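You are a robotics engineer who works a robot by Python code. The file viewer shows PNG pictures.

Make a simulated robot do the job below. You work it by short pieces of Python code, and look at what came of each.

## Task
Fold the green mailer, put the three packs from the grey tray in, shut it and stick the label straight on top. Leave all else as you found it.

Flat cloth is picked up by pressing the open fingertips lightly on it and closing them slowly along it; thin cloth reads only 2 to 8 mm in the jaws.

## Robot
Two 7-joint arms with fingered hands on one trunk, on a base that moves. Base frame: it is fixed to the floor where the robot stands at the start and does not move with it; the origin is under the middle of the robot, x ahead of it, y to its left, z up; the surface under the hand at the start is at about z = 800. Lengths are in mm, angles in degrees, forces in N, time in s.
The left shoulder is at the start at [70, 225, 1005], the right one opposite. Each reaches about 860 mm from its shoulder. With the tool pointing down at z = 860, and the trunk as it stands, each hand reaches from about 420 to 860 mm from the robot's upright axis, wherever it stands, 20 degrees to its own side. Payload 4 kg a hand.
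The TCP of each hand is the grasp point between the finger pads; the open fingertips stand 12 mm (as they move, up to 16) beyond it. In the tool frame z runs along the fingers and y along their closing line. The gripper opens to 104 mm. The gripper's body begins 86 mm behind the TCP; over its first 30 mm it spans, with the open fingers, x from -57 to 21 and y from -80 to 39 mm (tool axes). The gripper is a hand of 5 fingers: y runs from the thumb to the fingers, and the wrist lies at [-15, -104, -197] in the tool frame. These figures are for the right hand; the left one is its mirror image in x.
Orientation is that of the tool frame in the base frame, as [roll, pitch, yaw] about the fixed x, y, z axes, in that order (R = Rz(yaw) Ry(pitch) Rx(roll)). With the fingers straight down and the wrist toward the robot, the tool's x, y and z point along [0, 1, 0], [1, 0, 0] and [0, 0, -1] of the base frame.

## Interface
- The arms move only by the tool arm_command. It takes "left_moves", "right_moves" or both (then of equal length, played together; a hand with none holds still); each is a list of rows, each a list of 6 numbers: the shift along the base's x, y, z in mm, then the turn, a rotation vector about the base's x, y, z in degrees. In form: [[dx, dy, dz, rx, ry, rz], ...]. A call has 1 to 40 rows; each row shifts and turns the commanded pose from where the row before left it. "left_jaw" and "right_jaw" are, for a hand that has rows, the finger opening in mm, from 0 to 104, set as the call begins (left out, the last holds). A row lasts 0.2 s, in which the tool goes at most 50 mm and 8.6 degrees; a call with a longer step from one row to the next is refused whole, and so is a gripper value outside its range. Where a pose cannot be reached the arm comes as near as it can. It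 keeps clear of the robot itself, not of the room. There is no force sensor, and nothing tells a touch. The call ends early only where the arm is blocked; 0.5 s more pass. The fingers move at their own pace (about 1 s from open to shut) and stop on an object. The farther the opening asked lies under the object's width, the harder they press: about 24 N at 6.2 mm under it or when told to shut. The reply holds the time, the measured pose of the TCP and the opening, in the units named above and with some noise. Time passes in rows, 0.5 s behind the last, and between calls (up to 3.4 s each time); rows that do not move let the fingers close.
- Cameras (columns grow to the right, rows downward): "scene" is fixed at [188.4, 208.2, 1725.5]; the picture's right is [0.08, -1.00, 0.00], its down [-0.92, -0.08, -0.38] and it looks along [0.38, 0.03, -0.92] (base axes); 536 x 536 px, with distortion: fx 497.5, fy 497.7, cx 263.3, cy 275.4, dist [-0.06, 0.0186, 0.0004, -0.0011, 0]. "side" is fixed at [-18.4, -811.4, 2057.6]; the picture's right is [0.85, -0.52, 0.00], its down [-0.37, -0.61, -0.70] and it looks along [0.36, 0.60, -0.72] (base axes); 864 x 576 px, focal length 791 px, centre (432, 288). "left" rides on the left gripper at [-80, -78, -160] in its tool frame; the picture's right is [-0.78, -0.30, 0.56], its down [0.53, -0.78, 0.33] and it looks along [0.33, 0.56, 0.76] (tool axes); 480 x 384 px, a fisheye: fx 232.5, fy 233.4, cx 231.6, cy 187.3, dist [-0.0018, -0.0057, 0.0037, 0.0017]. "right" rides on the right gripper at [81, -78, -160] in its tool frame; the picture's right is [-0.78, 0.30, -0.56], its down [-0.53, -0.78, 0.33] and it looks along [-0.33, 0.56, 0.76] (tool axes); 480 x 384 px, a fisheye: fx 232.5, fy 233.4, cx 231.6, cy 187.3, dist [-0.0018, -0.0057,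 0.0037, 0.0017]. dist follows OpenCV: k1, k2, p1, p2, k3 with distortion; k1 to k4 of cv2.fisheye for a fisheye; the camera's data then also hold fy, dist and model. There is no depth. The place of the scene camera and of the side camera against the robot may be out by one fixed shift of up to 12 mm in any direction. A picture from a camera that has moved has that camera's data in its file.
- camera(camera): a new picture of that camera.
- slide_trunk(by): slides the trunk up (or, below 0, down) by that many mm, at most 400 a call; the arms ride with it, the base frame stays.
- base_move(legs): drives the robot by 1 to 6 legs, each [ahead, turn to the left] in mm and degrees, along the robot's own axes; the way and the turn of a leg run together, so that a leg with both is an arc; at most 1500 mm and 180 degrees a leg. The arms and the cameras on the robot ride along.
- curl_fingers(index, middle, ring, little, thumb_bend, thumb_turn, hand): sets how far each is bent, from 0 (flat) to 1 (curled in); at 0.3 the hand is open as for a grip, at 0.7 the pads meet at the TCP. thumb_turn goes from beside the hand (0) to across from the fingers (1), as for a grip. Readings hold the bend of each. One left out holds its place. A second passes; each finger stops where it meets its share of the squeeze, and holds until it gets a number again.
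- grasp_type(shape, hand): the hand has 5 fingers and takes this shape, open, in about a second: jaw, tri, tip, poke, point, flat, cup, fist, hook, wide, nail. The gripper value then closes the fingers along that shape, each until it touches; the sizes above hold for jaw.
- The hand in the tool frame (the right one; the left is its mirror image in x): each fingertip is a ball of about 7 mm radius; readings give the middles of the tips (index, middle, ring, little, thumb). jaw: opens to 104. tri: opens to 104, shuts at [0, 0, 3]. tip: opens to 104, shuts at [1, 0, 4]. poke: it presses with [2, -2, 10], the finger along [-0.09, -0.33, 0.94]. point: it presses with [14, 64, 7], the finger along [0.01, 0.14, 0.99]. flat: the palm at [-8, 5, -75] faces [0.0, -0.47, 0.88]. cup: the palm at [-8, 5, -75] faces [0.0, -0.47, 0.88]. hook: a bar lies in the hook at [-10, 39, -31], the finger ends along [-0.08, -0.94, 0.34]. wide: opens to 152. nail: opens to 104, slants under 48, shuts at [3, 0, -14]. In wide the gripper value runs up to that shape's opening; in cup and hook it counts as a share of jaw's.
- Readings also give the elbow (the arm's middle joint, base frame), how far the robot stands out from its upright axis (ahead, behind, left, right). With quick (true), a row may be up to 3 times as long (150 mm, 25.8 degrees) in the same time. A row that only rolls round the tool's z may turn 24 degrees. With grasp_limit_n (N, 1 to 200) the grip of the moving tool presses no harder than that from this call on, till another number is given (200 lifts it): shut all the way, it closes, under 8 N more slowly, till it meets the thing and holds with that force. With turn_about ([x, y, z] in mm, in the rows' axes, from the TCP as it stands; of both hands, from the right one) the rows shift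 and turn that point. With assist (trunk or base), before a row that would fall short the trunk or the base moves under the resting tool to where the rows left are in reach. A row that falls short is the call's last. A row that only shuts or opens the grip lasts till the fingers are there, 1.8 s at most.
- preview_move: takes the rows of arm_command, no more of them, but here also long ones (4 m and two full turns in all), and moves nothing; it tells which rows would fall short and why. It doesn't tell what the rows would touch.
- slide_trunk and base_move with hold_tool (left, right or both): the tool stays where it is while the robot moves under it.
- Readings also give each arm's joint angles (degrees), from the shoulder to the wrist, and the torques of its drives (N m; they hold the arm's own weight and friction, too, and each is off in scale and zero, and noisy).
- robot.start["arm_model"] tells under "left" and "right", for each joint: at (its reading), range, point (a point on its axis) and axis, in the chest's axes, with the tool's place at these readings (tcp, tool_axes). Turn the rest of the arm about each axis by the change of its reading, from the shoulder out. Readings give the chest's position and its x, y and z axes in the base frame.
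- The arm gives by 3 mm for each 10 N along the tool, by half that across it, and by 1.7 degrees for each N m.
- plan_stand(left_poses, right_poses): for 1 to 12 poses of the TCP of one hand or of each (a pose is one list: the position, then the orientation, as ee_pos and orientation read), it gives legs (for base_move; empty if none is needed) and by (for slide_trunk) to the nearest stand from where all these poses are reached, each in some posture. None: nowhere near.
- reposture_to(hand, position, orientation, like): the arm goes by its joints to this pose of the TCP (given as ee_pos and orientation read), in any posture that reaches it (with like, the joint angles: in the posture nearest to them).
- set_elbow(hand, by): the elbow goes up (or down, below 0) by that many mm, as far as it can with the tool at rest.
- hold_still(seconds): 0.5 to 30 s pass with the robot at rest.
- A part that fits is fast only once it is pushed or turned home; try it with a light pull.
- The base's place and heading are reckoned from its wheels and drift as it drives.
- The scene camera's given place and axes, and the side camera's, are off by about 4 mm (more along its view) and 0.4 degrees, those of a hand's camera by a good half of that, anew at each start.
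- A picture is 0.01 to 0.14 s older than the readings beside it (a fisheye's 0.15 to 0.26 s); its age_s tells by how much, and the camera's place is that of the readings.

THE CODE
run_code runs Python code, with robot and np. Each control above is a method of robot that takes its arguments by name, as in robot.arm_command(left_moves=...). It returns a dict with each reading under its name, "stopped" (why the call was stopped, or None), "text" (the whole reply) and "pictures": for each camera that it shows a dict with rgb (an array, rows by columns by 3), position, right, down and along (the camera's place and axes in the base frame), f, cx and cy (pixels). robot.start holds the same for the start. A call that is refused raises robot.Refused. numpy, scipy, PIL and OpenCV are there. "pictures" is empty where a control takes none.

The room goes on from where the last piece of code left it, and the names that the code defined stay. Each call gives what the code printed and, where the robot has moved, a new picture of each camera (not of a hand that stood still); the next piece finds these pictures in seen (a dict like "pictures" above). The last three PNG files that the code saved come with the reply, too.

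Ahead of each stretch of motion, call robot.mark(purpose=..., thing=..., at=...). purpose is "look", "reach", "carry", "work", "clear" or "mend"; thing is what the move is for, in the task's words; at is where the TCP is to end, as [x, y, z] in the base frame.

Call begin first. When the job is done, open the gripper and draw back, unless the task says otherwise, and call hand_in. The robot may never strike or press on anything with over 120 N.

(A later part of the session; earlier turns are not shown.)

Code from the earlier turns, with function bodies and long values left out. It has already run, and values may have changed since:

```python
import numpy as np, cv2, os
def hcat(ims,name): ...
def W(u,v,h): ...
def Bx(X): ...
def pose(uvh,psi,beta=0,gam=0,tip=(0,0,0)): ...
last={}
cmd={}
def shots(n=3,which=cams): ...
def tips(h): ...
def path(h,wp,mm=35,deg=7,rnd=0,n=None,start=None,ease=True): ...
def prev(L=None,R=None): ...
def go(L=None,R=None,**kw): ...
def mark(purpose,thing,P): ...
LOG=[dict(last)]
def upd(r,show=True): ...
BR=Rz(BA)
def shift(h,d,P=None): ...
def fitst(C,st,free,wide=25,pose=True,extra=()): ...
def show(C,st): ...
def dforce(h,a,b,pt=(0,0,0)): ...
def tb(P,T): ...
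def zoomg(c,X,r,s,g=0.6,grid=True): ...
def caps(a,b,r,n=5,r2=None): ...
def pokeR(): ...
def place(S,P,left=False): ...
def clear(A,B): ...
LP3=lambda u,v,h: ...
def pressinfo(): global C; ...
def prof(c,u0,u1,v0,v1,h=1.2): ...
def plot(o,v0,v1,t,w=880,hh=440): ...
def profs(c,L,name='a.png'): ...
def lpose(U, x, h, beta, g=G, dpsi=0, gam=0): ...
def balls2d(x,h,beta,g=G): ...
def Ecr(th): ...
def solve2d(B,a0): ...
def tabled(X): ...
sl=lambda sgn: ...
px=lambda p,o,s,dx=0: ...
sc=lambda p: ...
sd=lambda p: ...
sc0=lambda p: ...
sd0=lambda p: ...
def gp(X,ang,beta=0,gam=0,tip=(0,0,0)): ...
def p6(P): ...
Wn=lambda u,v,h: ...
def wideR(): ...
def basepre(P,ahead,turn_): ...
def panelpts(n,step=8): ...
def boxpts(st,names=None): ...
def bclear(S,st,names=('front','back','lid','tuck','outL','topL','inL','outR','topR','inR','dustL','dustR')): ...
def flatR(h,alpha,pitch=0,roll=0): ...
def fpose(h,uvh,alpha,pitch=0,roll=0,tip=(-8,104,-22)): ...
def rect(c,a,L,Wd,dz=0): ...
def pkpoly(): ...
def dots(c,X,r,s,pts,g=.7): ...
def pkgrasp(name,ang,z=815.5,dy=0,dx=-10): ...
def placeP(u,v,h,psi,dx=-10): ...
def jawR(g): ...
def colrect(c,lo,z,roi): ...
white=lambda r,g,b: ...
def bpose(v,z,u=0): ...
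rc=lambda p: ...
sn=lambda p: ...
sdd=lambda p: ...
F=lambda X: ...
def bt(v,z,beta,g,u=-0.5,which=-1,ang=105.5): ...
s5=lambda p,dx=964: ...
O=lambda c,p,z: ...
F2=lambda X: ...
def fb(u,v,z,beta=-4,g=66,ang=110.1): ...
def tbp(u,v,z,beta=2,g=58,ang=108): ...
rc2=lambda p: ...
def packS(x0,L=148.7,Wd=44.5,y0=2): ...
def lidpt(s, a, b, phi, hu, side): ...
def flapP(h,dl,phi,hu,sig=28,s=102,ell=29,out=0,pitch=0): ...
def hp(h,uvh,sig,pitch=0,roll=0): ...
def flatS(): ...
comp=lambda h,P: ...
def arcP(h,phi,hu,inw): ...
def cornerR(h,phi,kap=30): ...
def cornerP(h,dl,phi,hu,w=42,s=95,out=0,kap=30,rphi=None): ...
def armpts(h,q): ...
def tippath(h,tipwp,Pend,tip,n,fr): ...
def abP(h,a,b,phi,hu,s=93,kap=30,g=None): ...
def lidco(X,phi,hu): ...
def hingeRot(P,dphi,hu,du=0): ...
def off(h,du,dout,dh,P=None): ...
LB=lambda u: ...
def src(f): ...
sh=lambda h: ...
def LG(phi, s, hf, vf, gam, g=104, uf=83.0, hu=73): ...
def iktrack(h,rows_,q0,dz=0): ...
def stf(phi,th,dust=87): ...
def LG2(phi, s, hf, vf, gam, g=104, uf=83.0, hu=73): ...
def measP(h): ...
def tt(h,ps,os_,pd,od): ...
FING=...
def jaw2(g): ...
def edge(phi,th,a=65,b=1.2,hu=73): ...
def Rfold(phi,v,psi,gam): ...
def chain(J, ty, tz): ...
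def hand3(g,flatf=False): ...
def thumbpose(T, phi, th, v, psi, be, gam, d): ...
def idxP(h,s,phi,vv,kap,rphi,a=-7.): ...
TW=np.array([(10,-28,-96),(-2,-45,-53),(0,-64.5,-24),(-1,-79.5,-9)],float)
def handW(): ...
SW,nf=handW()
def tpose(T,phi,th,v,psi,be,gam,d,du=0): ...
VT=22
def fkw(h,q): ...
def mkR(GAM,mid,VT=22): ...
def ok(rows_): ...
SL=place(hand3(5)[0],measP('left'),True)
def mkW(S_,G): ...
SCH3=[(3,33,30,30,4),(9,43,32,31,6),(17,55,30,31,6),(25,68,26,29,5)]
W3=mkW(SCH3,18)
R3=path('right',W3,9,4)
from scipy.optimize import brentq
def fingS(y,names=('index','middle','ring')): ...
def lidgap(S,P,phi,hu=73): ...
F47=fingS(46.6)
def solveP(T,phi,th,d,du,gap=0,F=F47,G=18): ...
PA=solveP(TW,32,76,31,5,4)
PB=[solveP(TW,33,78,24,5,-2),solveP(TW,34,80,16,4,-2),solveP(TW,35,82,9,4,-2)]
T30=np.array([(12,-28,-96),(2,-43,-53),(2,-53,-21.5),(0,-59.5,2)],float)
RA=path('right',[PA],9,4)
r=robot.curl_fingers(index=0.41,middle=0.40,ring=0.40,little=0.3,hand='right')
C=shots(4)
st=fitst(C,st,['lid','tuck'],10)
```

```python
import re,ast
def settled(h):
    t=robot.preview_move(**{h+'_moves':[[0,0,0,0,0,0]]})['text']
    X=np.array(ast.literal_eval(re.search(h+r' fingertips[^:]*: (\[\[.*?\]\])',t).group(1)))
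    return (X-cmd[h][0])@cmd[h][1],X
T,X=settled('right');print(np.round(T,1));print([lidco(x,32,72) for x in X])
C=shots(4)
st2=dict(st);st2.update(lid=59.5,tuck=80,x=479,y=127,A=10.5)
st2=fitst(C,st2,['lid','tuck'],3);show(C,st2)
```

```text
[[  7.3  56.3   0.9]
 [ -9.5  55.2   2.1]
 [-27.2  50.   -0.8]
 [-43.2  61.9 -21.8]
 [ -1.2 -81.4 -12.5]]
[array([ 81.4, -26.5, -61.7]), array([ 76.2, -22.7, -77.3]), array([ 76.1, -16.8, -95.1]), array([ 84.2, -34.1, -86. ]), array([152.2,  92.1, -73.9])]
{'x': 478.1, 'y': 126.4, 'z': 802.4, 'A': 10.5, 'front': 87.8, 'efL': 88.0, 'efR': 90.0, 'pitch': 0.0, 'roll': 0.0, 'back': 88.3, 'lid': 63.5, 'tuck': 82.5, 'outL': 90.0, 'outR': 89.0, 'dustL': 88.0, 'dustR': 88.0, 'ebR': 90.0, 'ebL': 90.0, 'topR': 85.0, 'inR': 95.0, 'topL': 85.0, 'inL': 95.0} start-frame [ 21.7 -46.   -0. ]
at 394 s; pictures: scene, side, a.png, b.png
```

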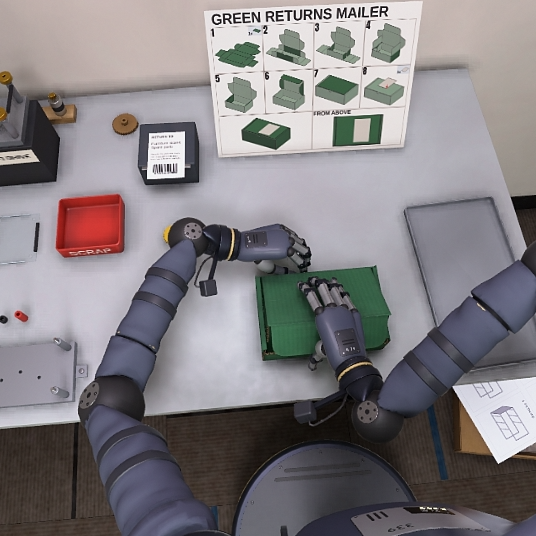

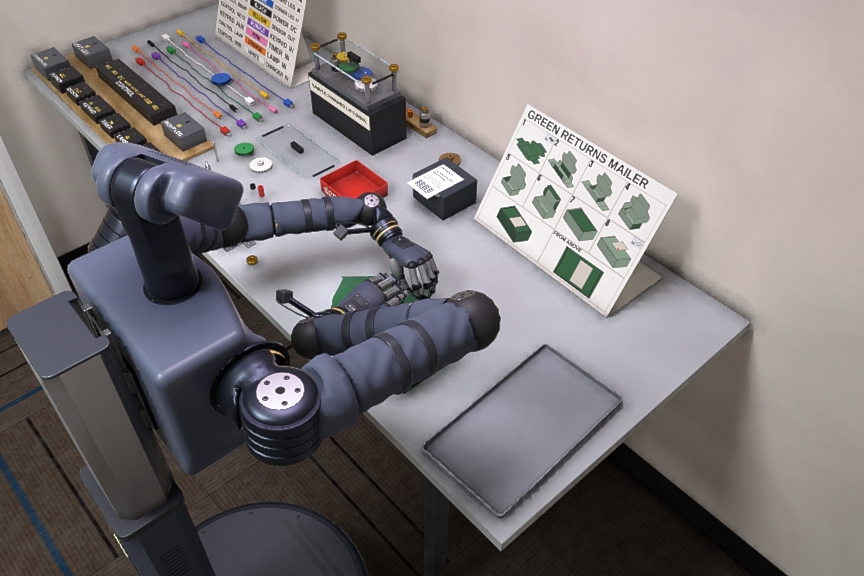

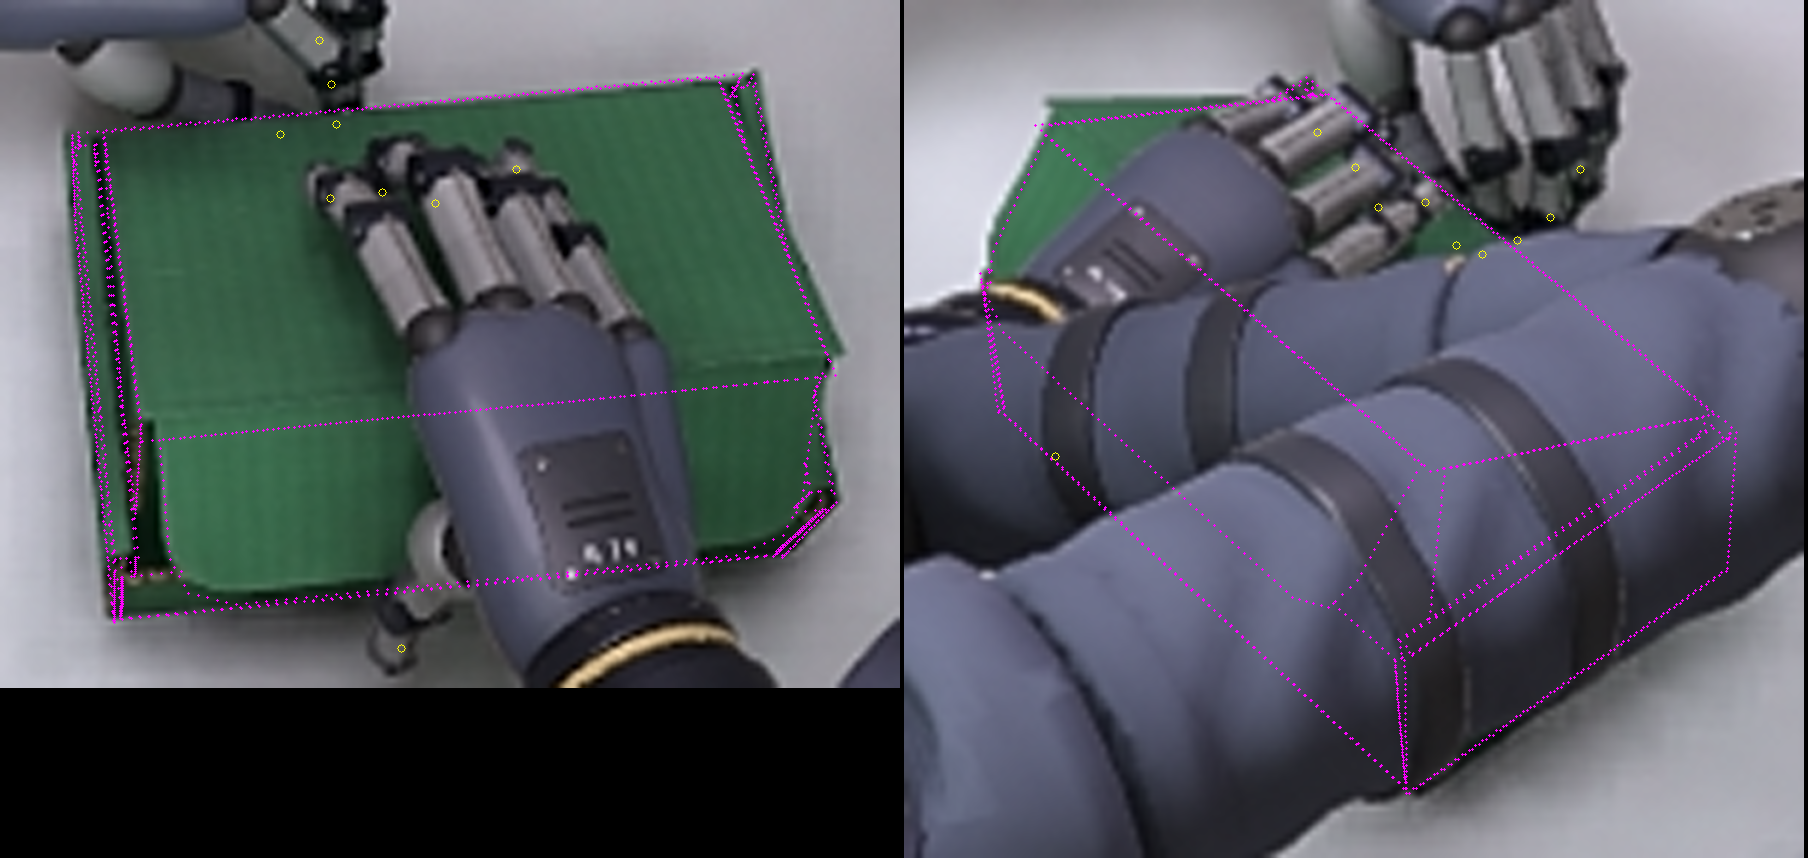

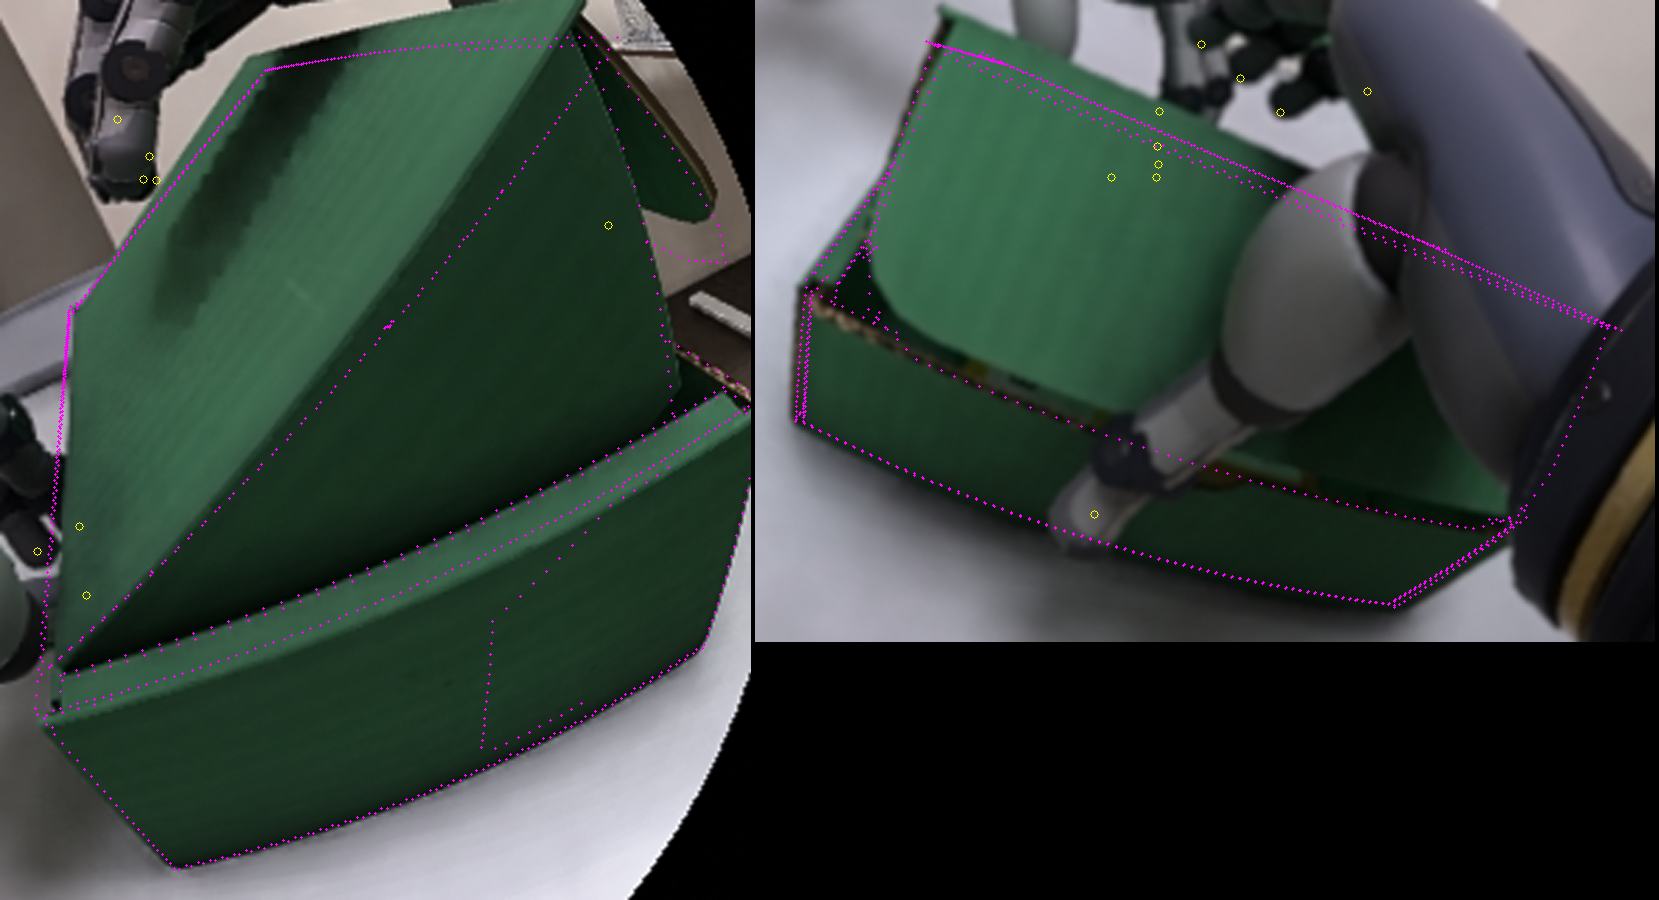

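```python
PB=[solveP(TW,33,79,24,5,-1),solveP(TW,34,81,16,4,-1)]
RB=path('right',PB,8,4)
r=prev(None,RB)
if 'short' not in r['text']:
    mark('work','tuck flap held by the thumb, lid held by the fingers',RB)
    go(R=RB)
    print(last['right_fingertips'],last['right_bend'])
    C=shots(4)
    st2.update(lid=57.7,tuck=82);show(C,st2)
    print([lidco(x,34,71) for x in tips('right')])
```

```text
33 79 24 beta 22.7 e -15 s 68 E [-90. 101.] ball [-102.   27.   81.] thenar 14 palm 13 front 22
34 81 16 beta 16.1 e -32 s 61 E [-88. 102.] ball [-99.  25.  93.] thenar 13 palm 18 front 25
PREVIEW: every row is in reach
right fingertips at the last pose, as now bent (base frame): [[508.0, 168.0, 926.0], [511.0, 152.0, 920.0], [510.0, 135.0, 916.0], [520.0, 114.0, 934.0], [376.0, 133.0, 898.0]]
t 395.1 stopped None
  left box [79.6 33.3 43.6] err(box) [ 0.7  2.3 -0.8] [-0.  -0.   0.3] gap 5.8 q [ 47.  30. -52.  65. -58.  69. 106.]
  right box [-20.3  28.9 108.7] err(box) [0.3 0.4 1.7] [-0.2  0.1 -0.2] gap 114.8 q [  85.   14. -112.  124.   17.  -86.  128.]
[[5.6, 44.0, 4.8], [-11.2, 46.4, 4.1], [-26.9, 47.0, 0.9], [-43.2, 56.3, -19.2], [-1.7, -84.2, -14.8]] [0.41, 0.4, 0.4, 0.3, 0.0, 1.0]
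[array([ 66.2, -12.1, -65.8]), array([ 61.3, -11. , -82. ]), array([ 59.6, -10.3, -98. ]), array([ 64.5, -26.5, -83.1]), array([161.3,  75.5, -78.4])]
at 395 s; pictures: scene, right, side, a.png, b.png
```

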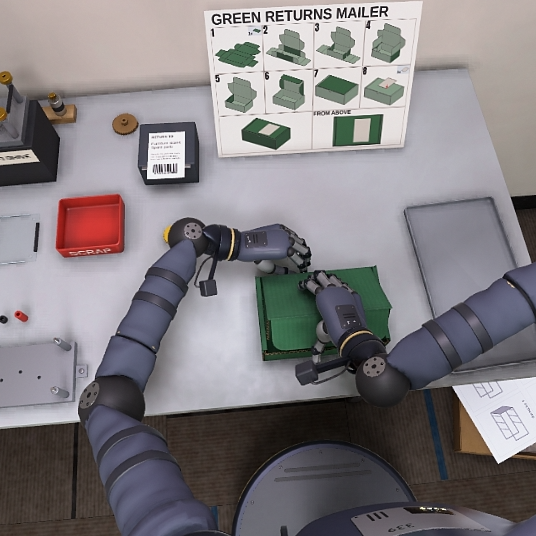

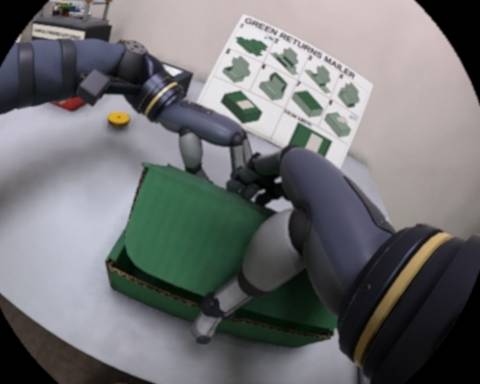

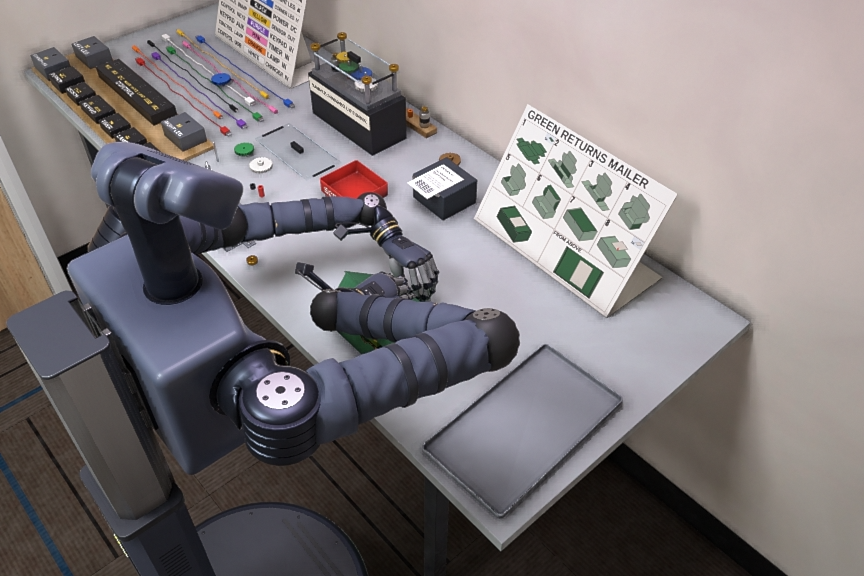

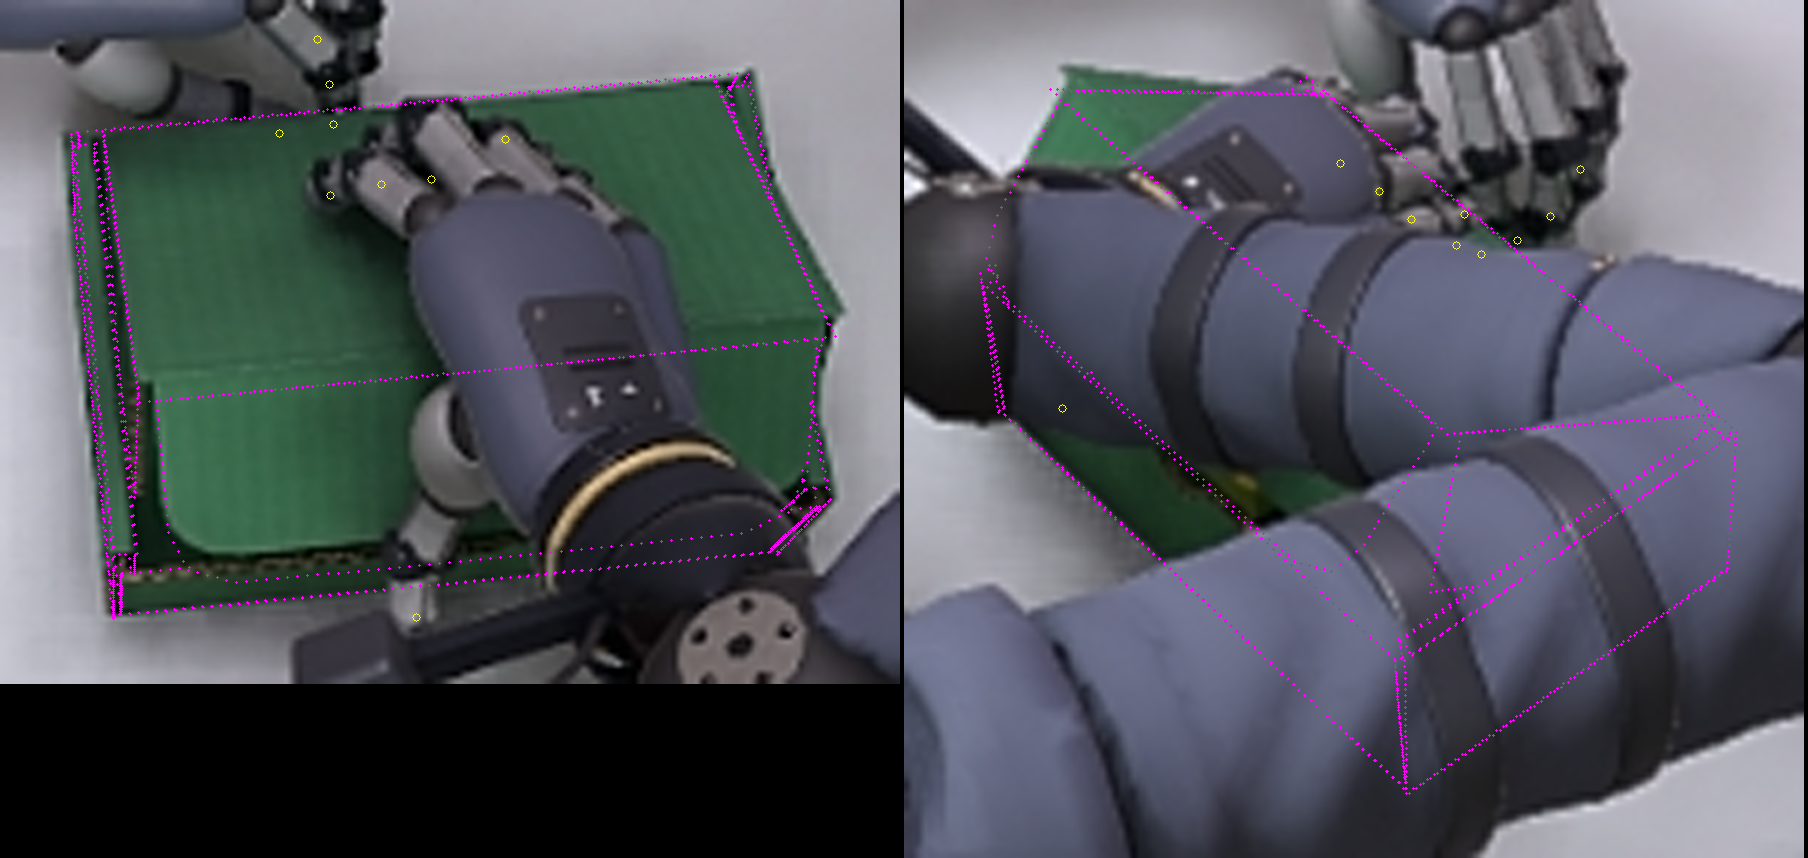

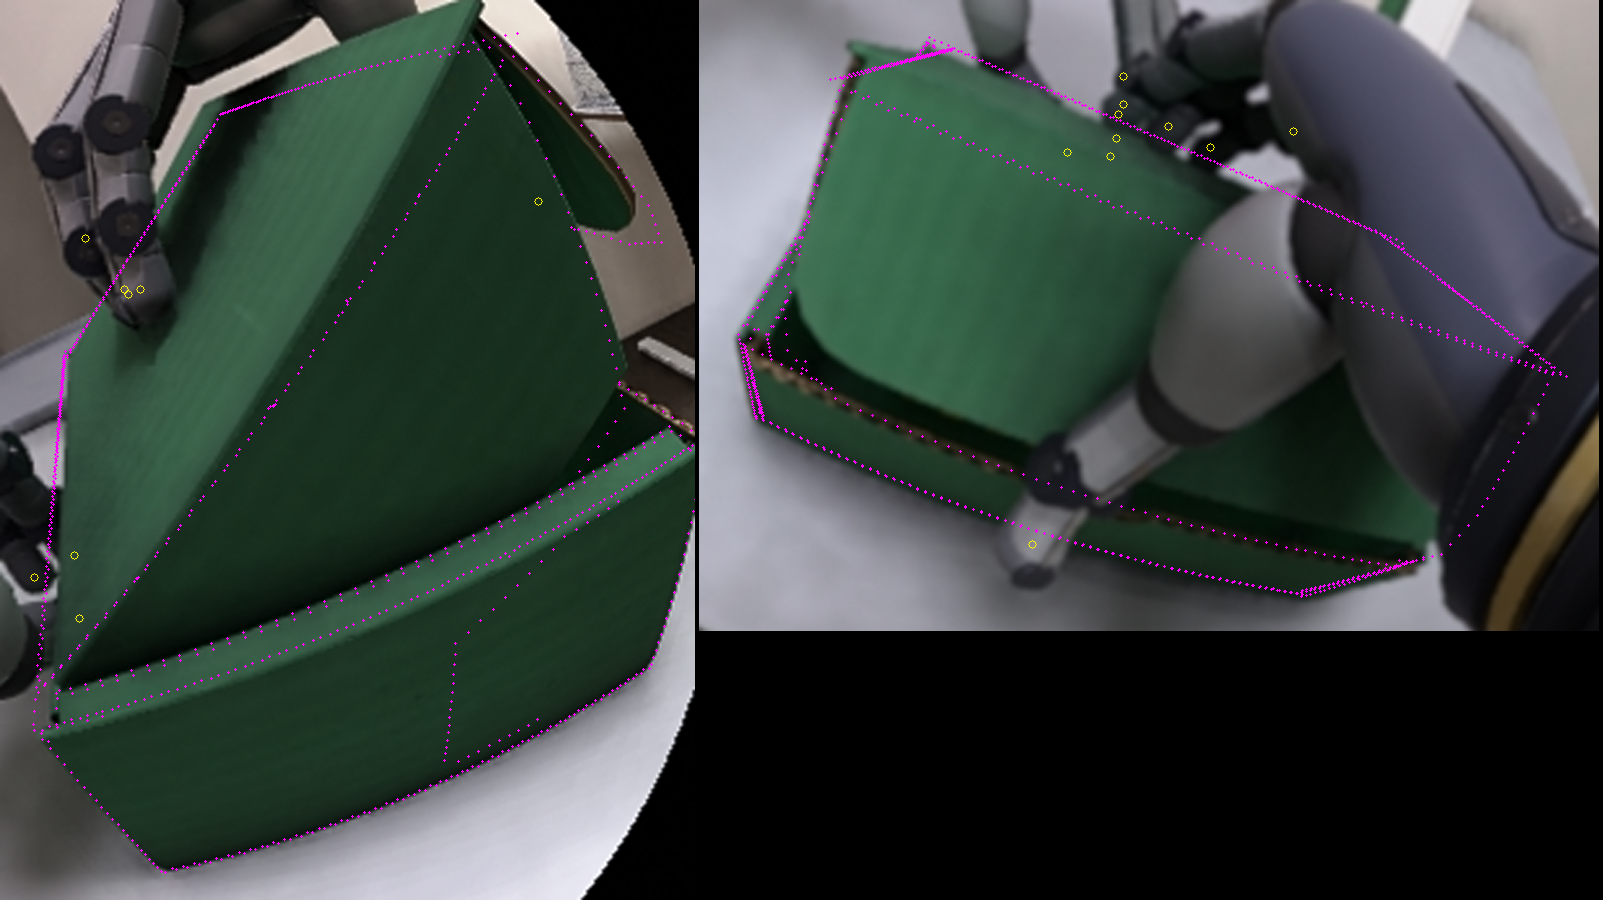

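```python
mark('work','tuck flap bent in past the front wall',[cmd['right']])
r=robot.curl_fingers(thumb_bend=0.3,hand='right');upd(r)
print(last['right_fingertips'],last['right_bend'])
F45=fingS(46)
def ballP(u,h,phi,gap,T=T30,G=18,v=26):
    f=lambda be:lidgap(F45,pose((u,v,h),0,be,G,T[3]),phi,71.5)[0]-gap
    be=brentq(f,-10,50);P=pose((u,v,h),0,be,G,T[3])
    print('ball',u,h,'phi',phi,'beta',round(be,1),'s',round(lidgap(F45,P,phi,71.5)[1]),'thumb',tb(P,T[1:])[:,[0,2]].tolist(),'left',round(clear(place(F45,P),SL)))
    return P
print(tb(cmd['right'],T30[1:]))
for a in [(-73,88,35,-3),(-69,86,31,-4),(-66,84,27,-4),(-66,83,23,-4),(-72,83,19,-4)]: ballP(*a)
for ph,th in [(31,104),(27,104),(27,108),(23,104),(19,100)]: print(ph,th,'edge',edge(ph,th,hu=71.5).round(),'a=45',edge(ph,th,45,hu=71.5).round(),'crease',edge(ph,th,0,hu=71.5).round())
```

```text
t 396.0 stopped None
  left box [79.3 33.3 43.5] err(box) [ 0.4  2.3 -0.9] [-0.   0.1  0.2] gap 5.8 q [ 47.  30. -52.  65. -58.  69. 106.]
  right box [-20.2  29.  108.6] err(box) [0.3 0.5 1.6] [-0.   0.4 -0.1] gap 109.1 q [  85.   14. -112.  124.   18.  -86.  128.]
[[5.6, 44.0, 4.8], [-11.2, 46.4, 4.1], [-27.7, 47.4, -0.6], [-43.2, 56.3, -19.2], [-10.7, -76.9, -9.7]] [0.41, 0.4, 0.39, 0.3, 0.0, 1.0]
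[[-76.  14. 144.]
 [-77.  24. 113.]
 [-77.  29.  89.]]
ball -73 88 phi 35 beta 13.6 s 54 thumb [[-69.0, 143.0], [-72.0, 112.0], [-73.0, 88.0]] left 33
ball -69 86 phi 31 beta 10.0 s 44 thumb [[-62.0, 141.0], [-67.0, 110.0], [-69.0, 86.0]] left 25
ball -66 84 phi 27 beta 8.3 s 39 thumb [[-57.0, 139.0], [-63.0, 108.0], [-66.0, 84.0]] left 19
ball -66 83 phi 23 beta 7.2 s 37 thumb [[-56.0, 138.0], [-62.0, 107.0], [-66.0, 83.0]] left 17
ball -72 83 phi 19 beta 6.9 s 42 thumb [[-62.0, 138.0], [-68.0, 107.0], [-72.0, 83.0]] left 22
31 104 edge [-68.  81.] a=45 [-62. 100.] crease [-49. 143.]
27 104 edge [-69.  71.] a=45 [-64.  91.] crease [-54. 135.]
27 108 edge [-64.  70.] a=45 [-61.  90.] crease [-54. 135.]
23 104 edge [-68.  61.] a=45 [-65.  81.] crease [-58. 126.]
19 100 edge [-72.  52.] a=45 [-69.  72.] crease [-62. 117.]
at 396 s; pictures: scene, right, side
```

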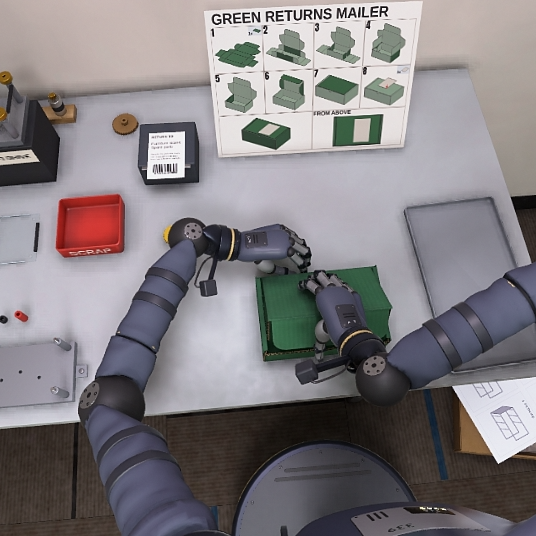

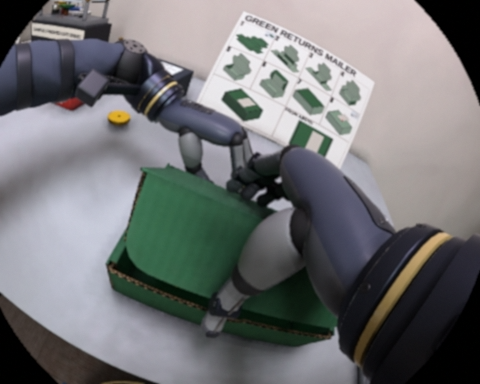

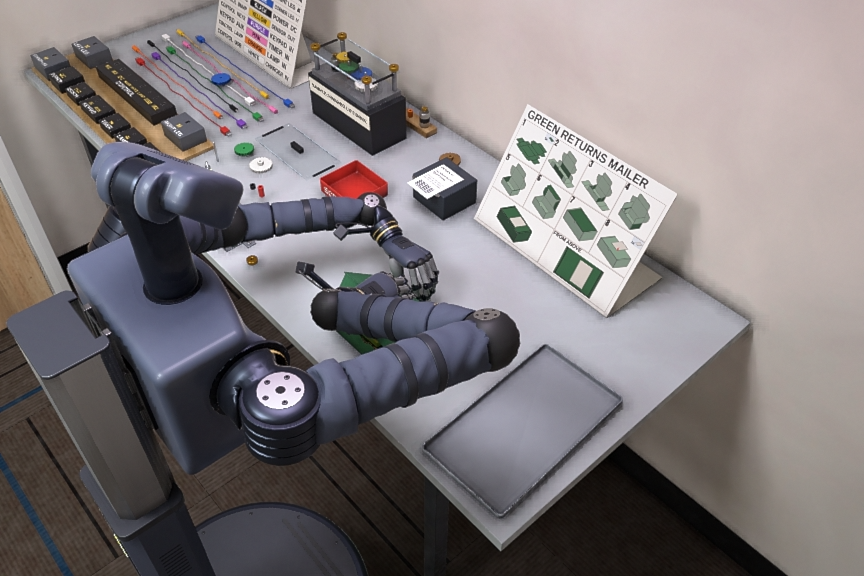

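```python
P1=shift('right',(8,0,-2))
R4=path('right',[P1],3,4,n=3)
mark('work','tuck flap brought over the inside of the front wall',R4)
go(R=R4)
print(last['right_fingertips'],last['right_bend']);print([np.round(Bx(x)) for x in tips('right')])
C=shots(4)
st2.update(lid=54.5,tuck=103);show(C,st2)
```

```text
t 397.1 stopped None
  left box [79.2 33.2 43.3] err(box) [ 0.4  2.2 -1.1] [-0.   0.1  0.2] gap 6.1 q [ 47.  30. -52.  65. -58.  69. 106.]
  right box [-13.9  30.3 104.3] err(box) [-1.4  1.8 -0.7] [-0.1  0.4 -0.1] gap 105.9 q [  85.   14. -112.  123.   17.  -84.  127.]
[[5.6, 44.0, 4.8], [-11.2, 46.4, 4.1], [-27.1, 47.1, 0.8], [-43.2, 56.3, -19.2], [-18.8, -73.0, -7.8]] [0.41, 0.4, 0.4, 0.3, 0.03, 1.0]
[array([ 29.,  37., 113.]), array([ 33.,  21., 110.]), array([ 34.,   5., 108.]), array([ 39., -17., 124.]), array([-85.,  10.,  86.])]
at 397 s; pictures: scene, right, side, a.png, b.png
```

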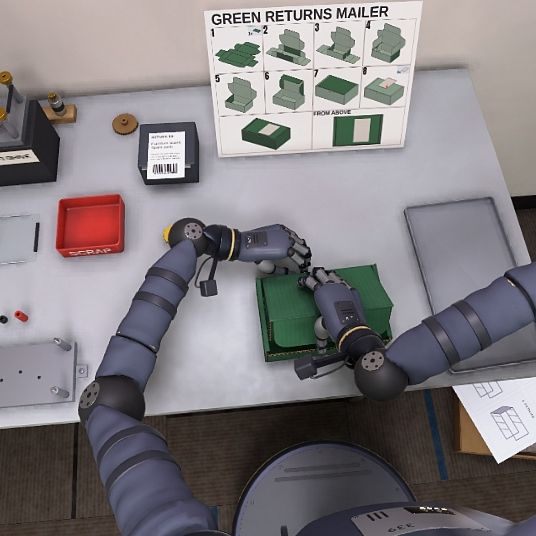

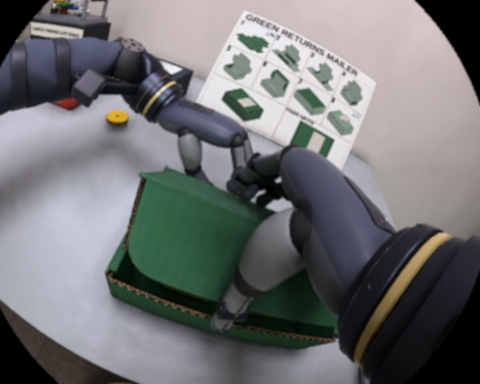

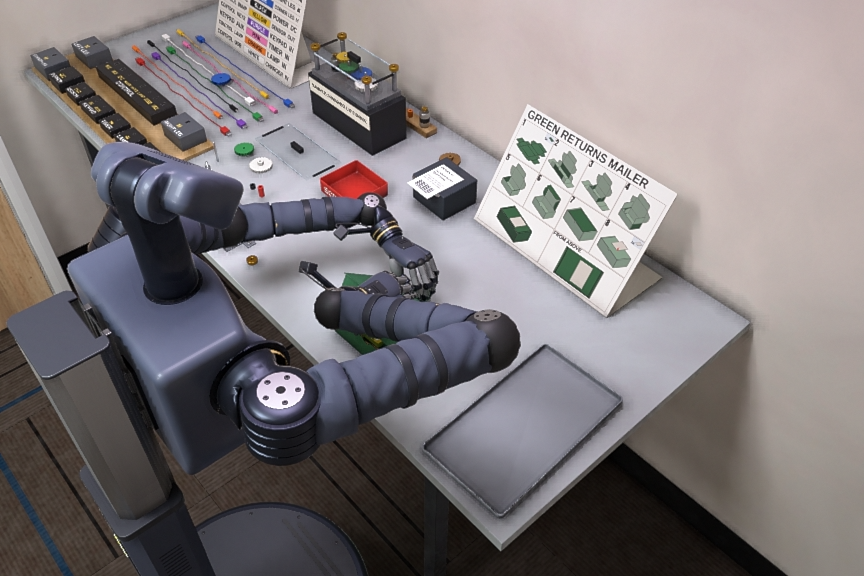

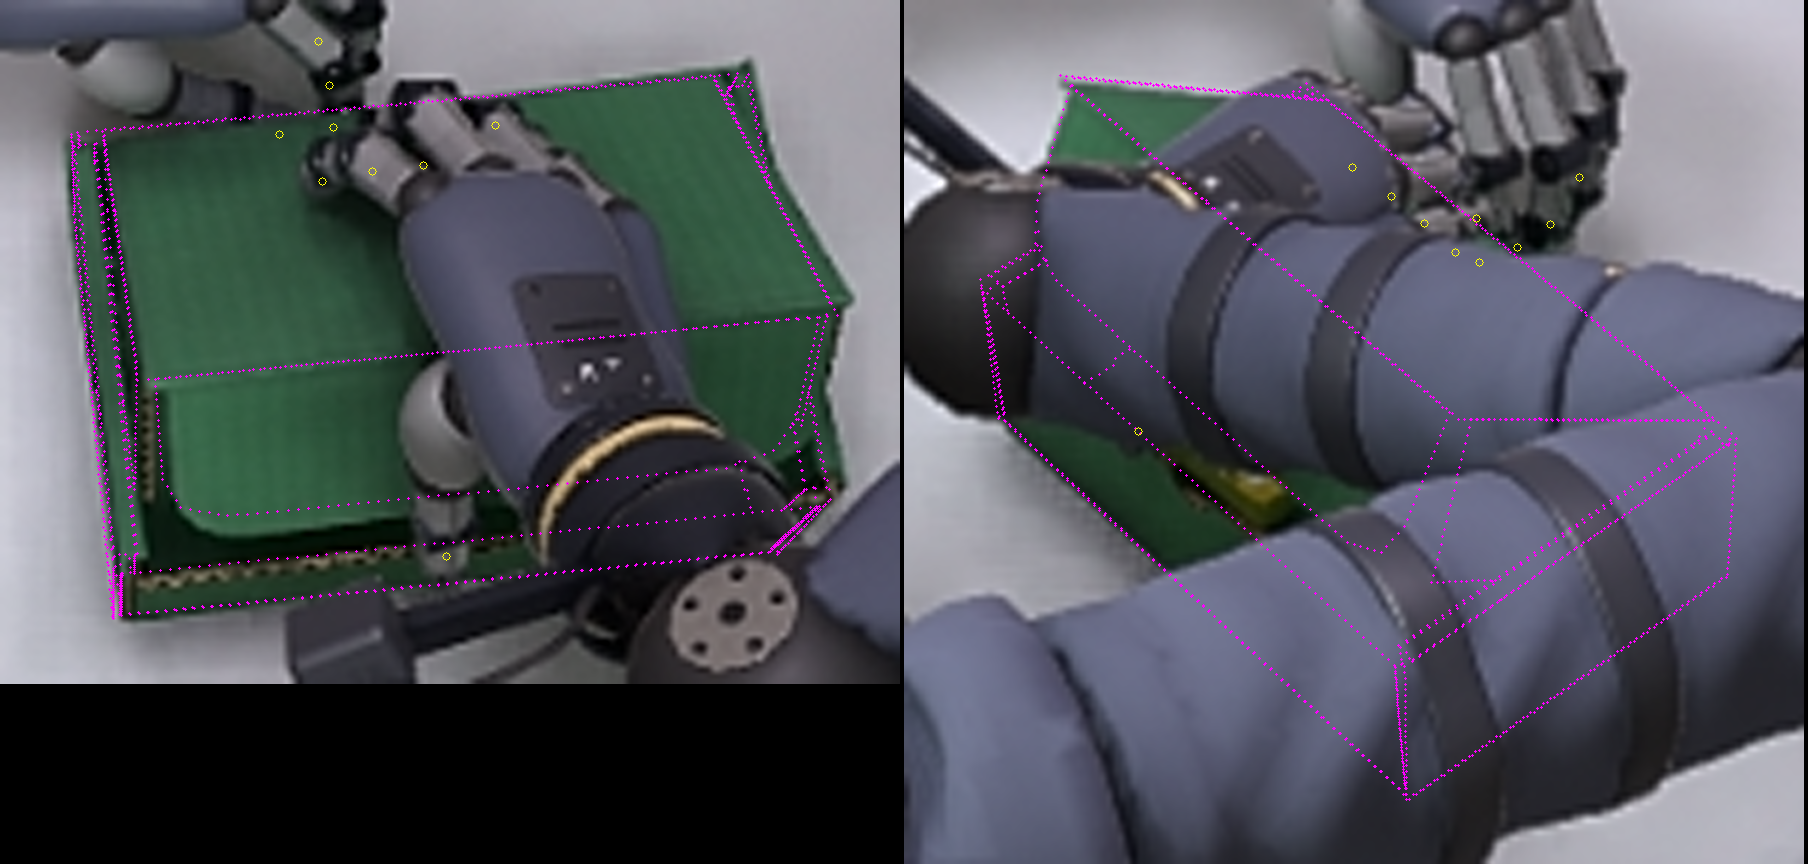

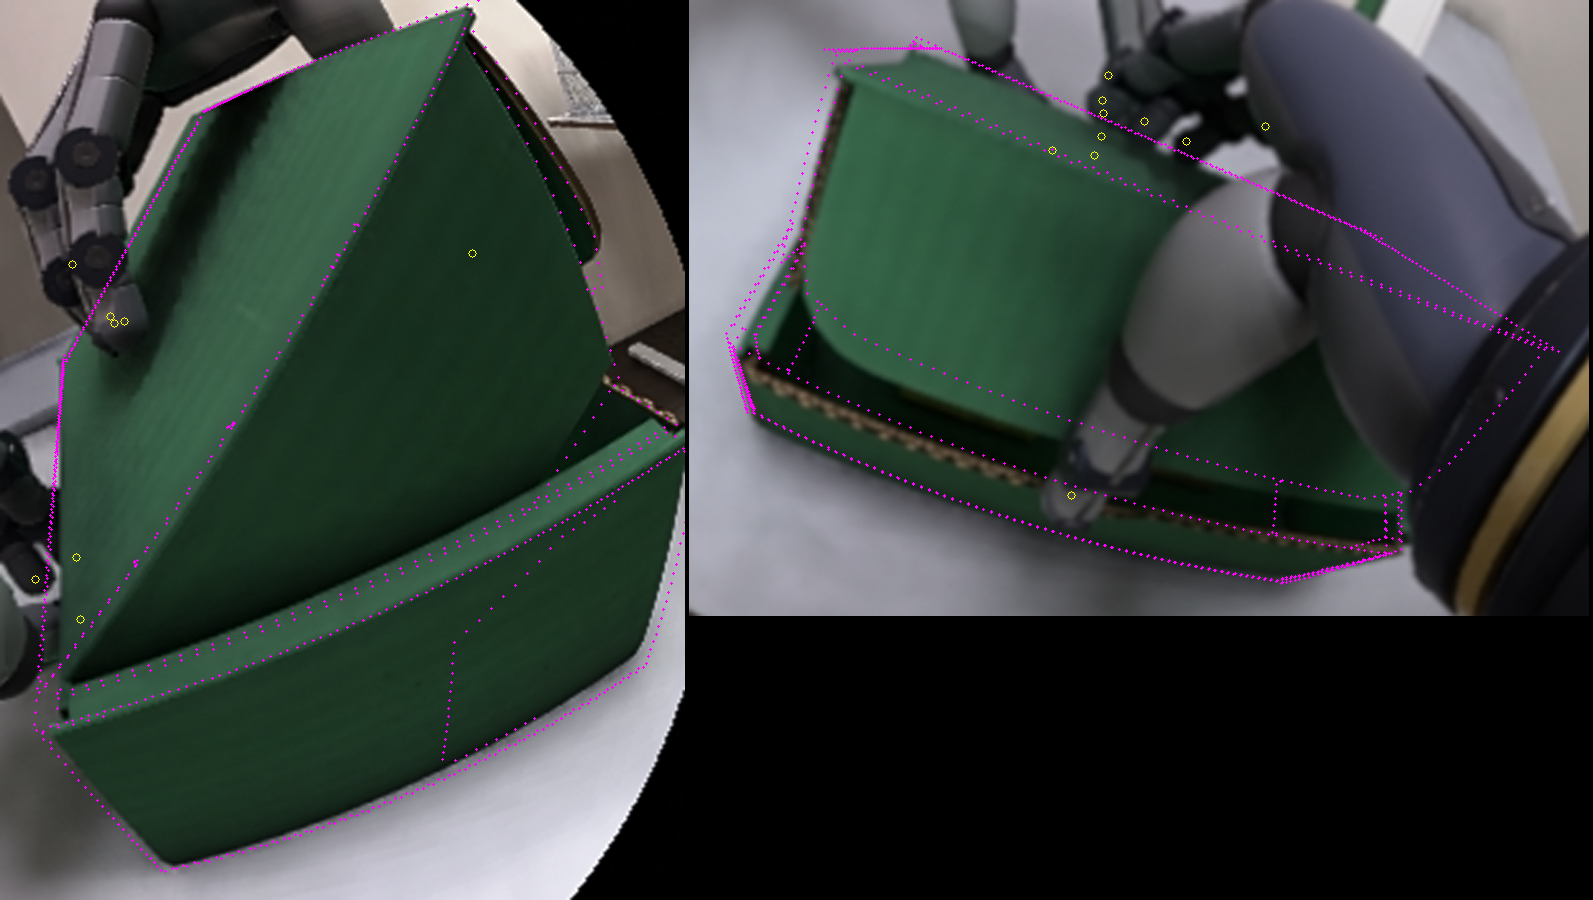

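```python
st3=dict(st2);st3.update(lid=55.7,tuck=96,A=12.5,x=479.5,y=123.5)
CC={k:C[k] for k in ['scene','left','right']}
st3=fitst(CC,st3,['lid','tuck'],2);show(C,st3)
p,R=measP('right');Tn=np.array(last['right_fingertips'])
hcat([zoomg(C['scene'],p+R@[-10,-60,-35],30,10,.7),zoomg(C['right'],p+R@[-10,-60,-35],60,5,.7)],'p1.png')
```

```text
{'x': 480.3, 'y': 123.5, 'z': 802.4, 'A': 12.3, 'front': 87.8, 'efL': 88.0, 'efR': 90.0, 'pitch': 0.0, 'roll': 0.0, 'back': 88.3, 'lid': 59.7, 'tuck': 91.0, 'outL': 90.0, 'outR': 89.0, 'dustL': 88.0, 'dustR': 88.0, 'ebR': 90.0, 'ebL': 90.0, 'topR': 85.0, 'inR': 95.0, 'topL': 85.0, 'inL': 95.0} start-frame [ 23.1 -49.4  -0. ]
origin 293 313 scale 10
origin 178 243 scale 5
at 397 s; pictures: a.png, b.png, p1.png
```

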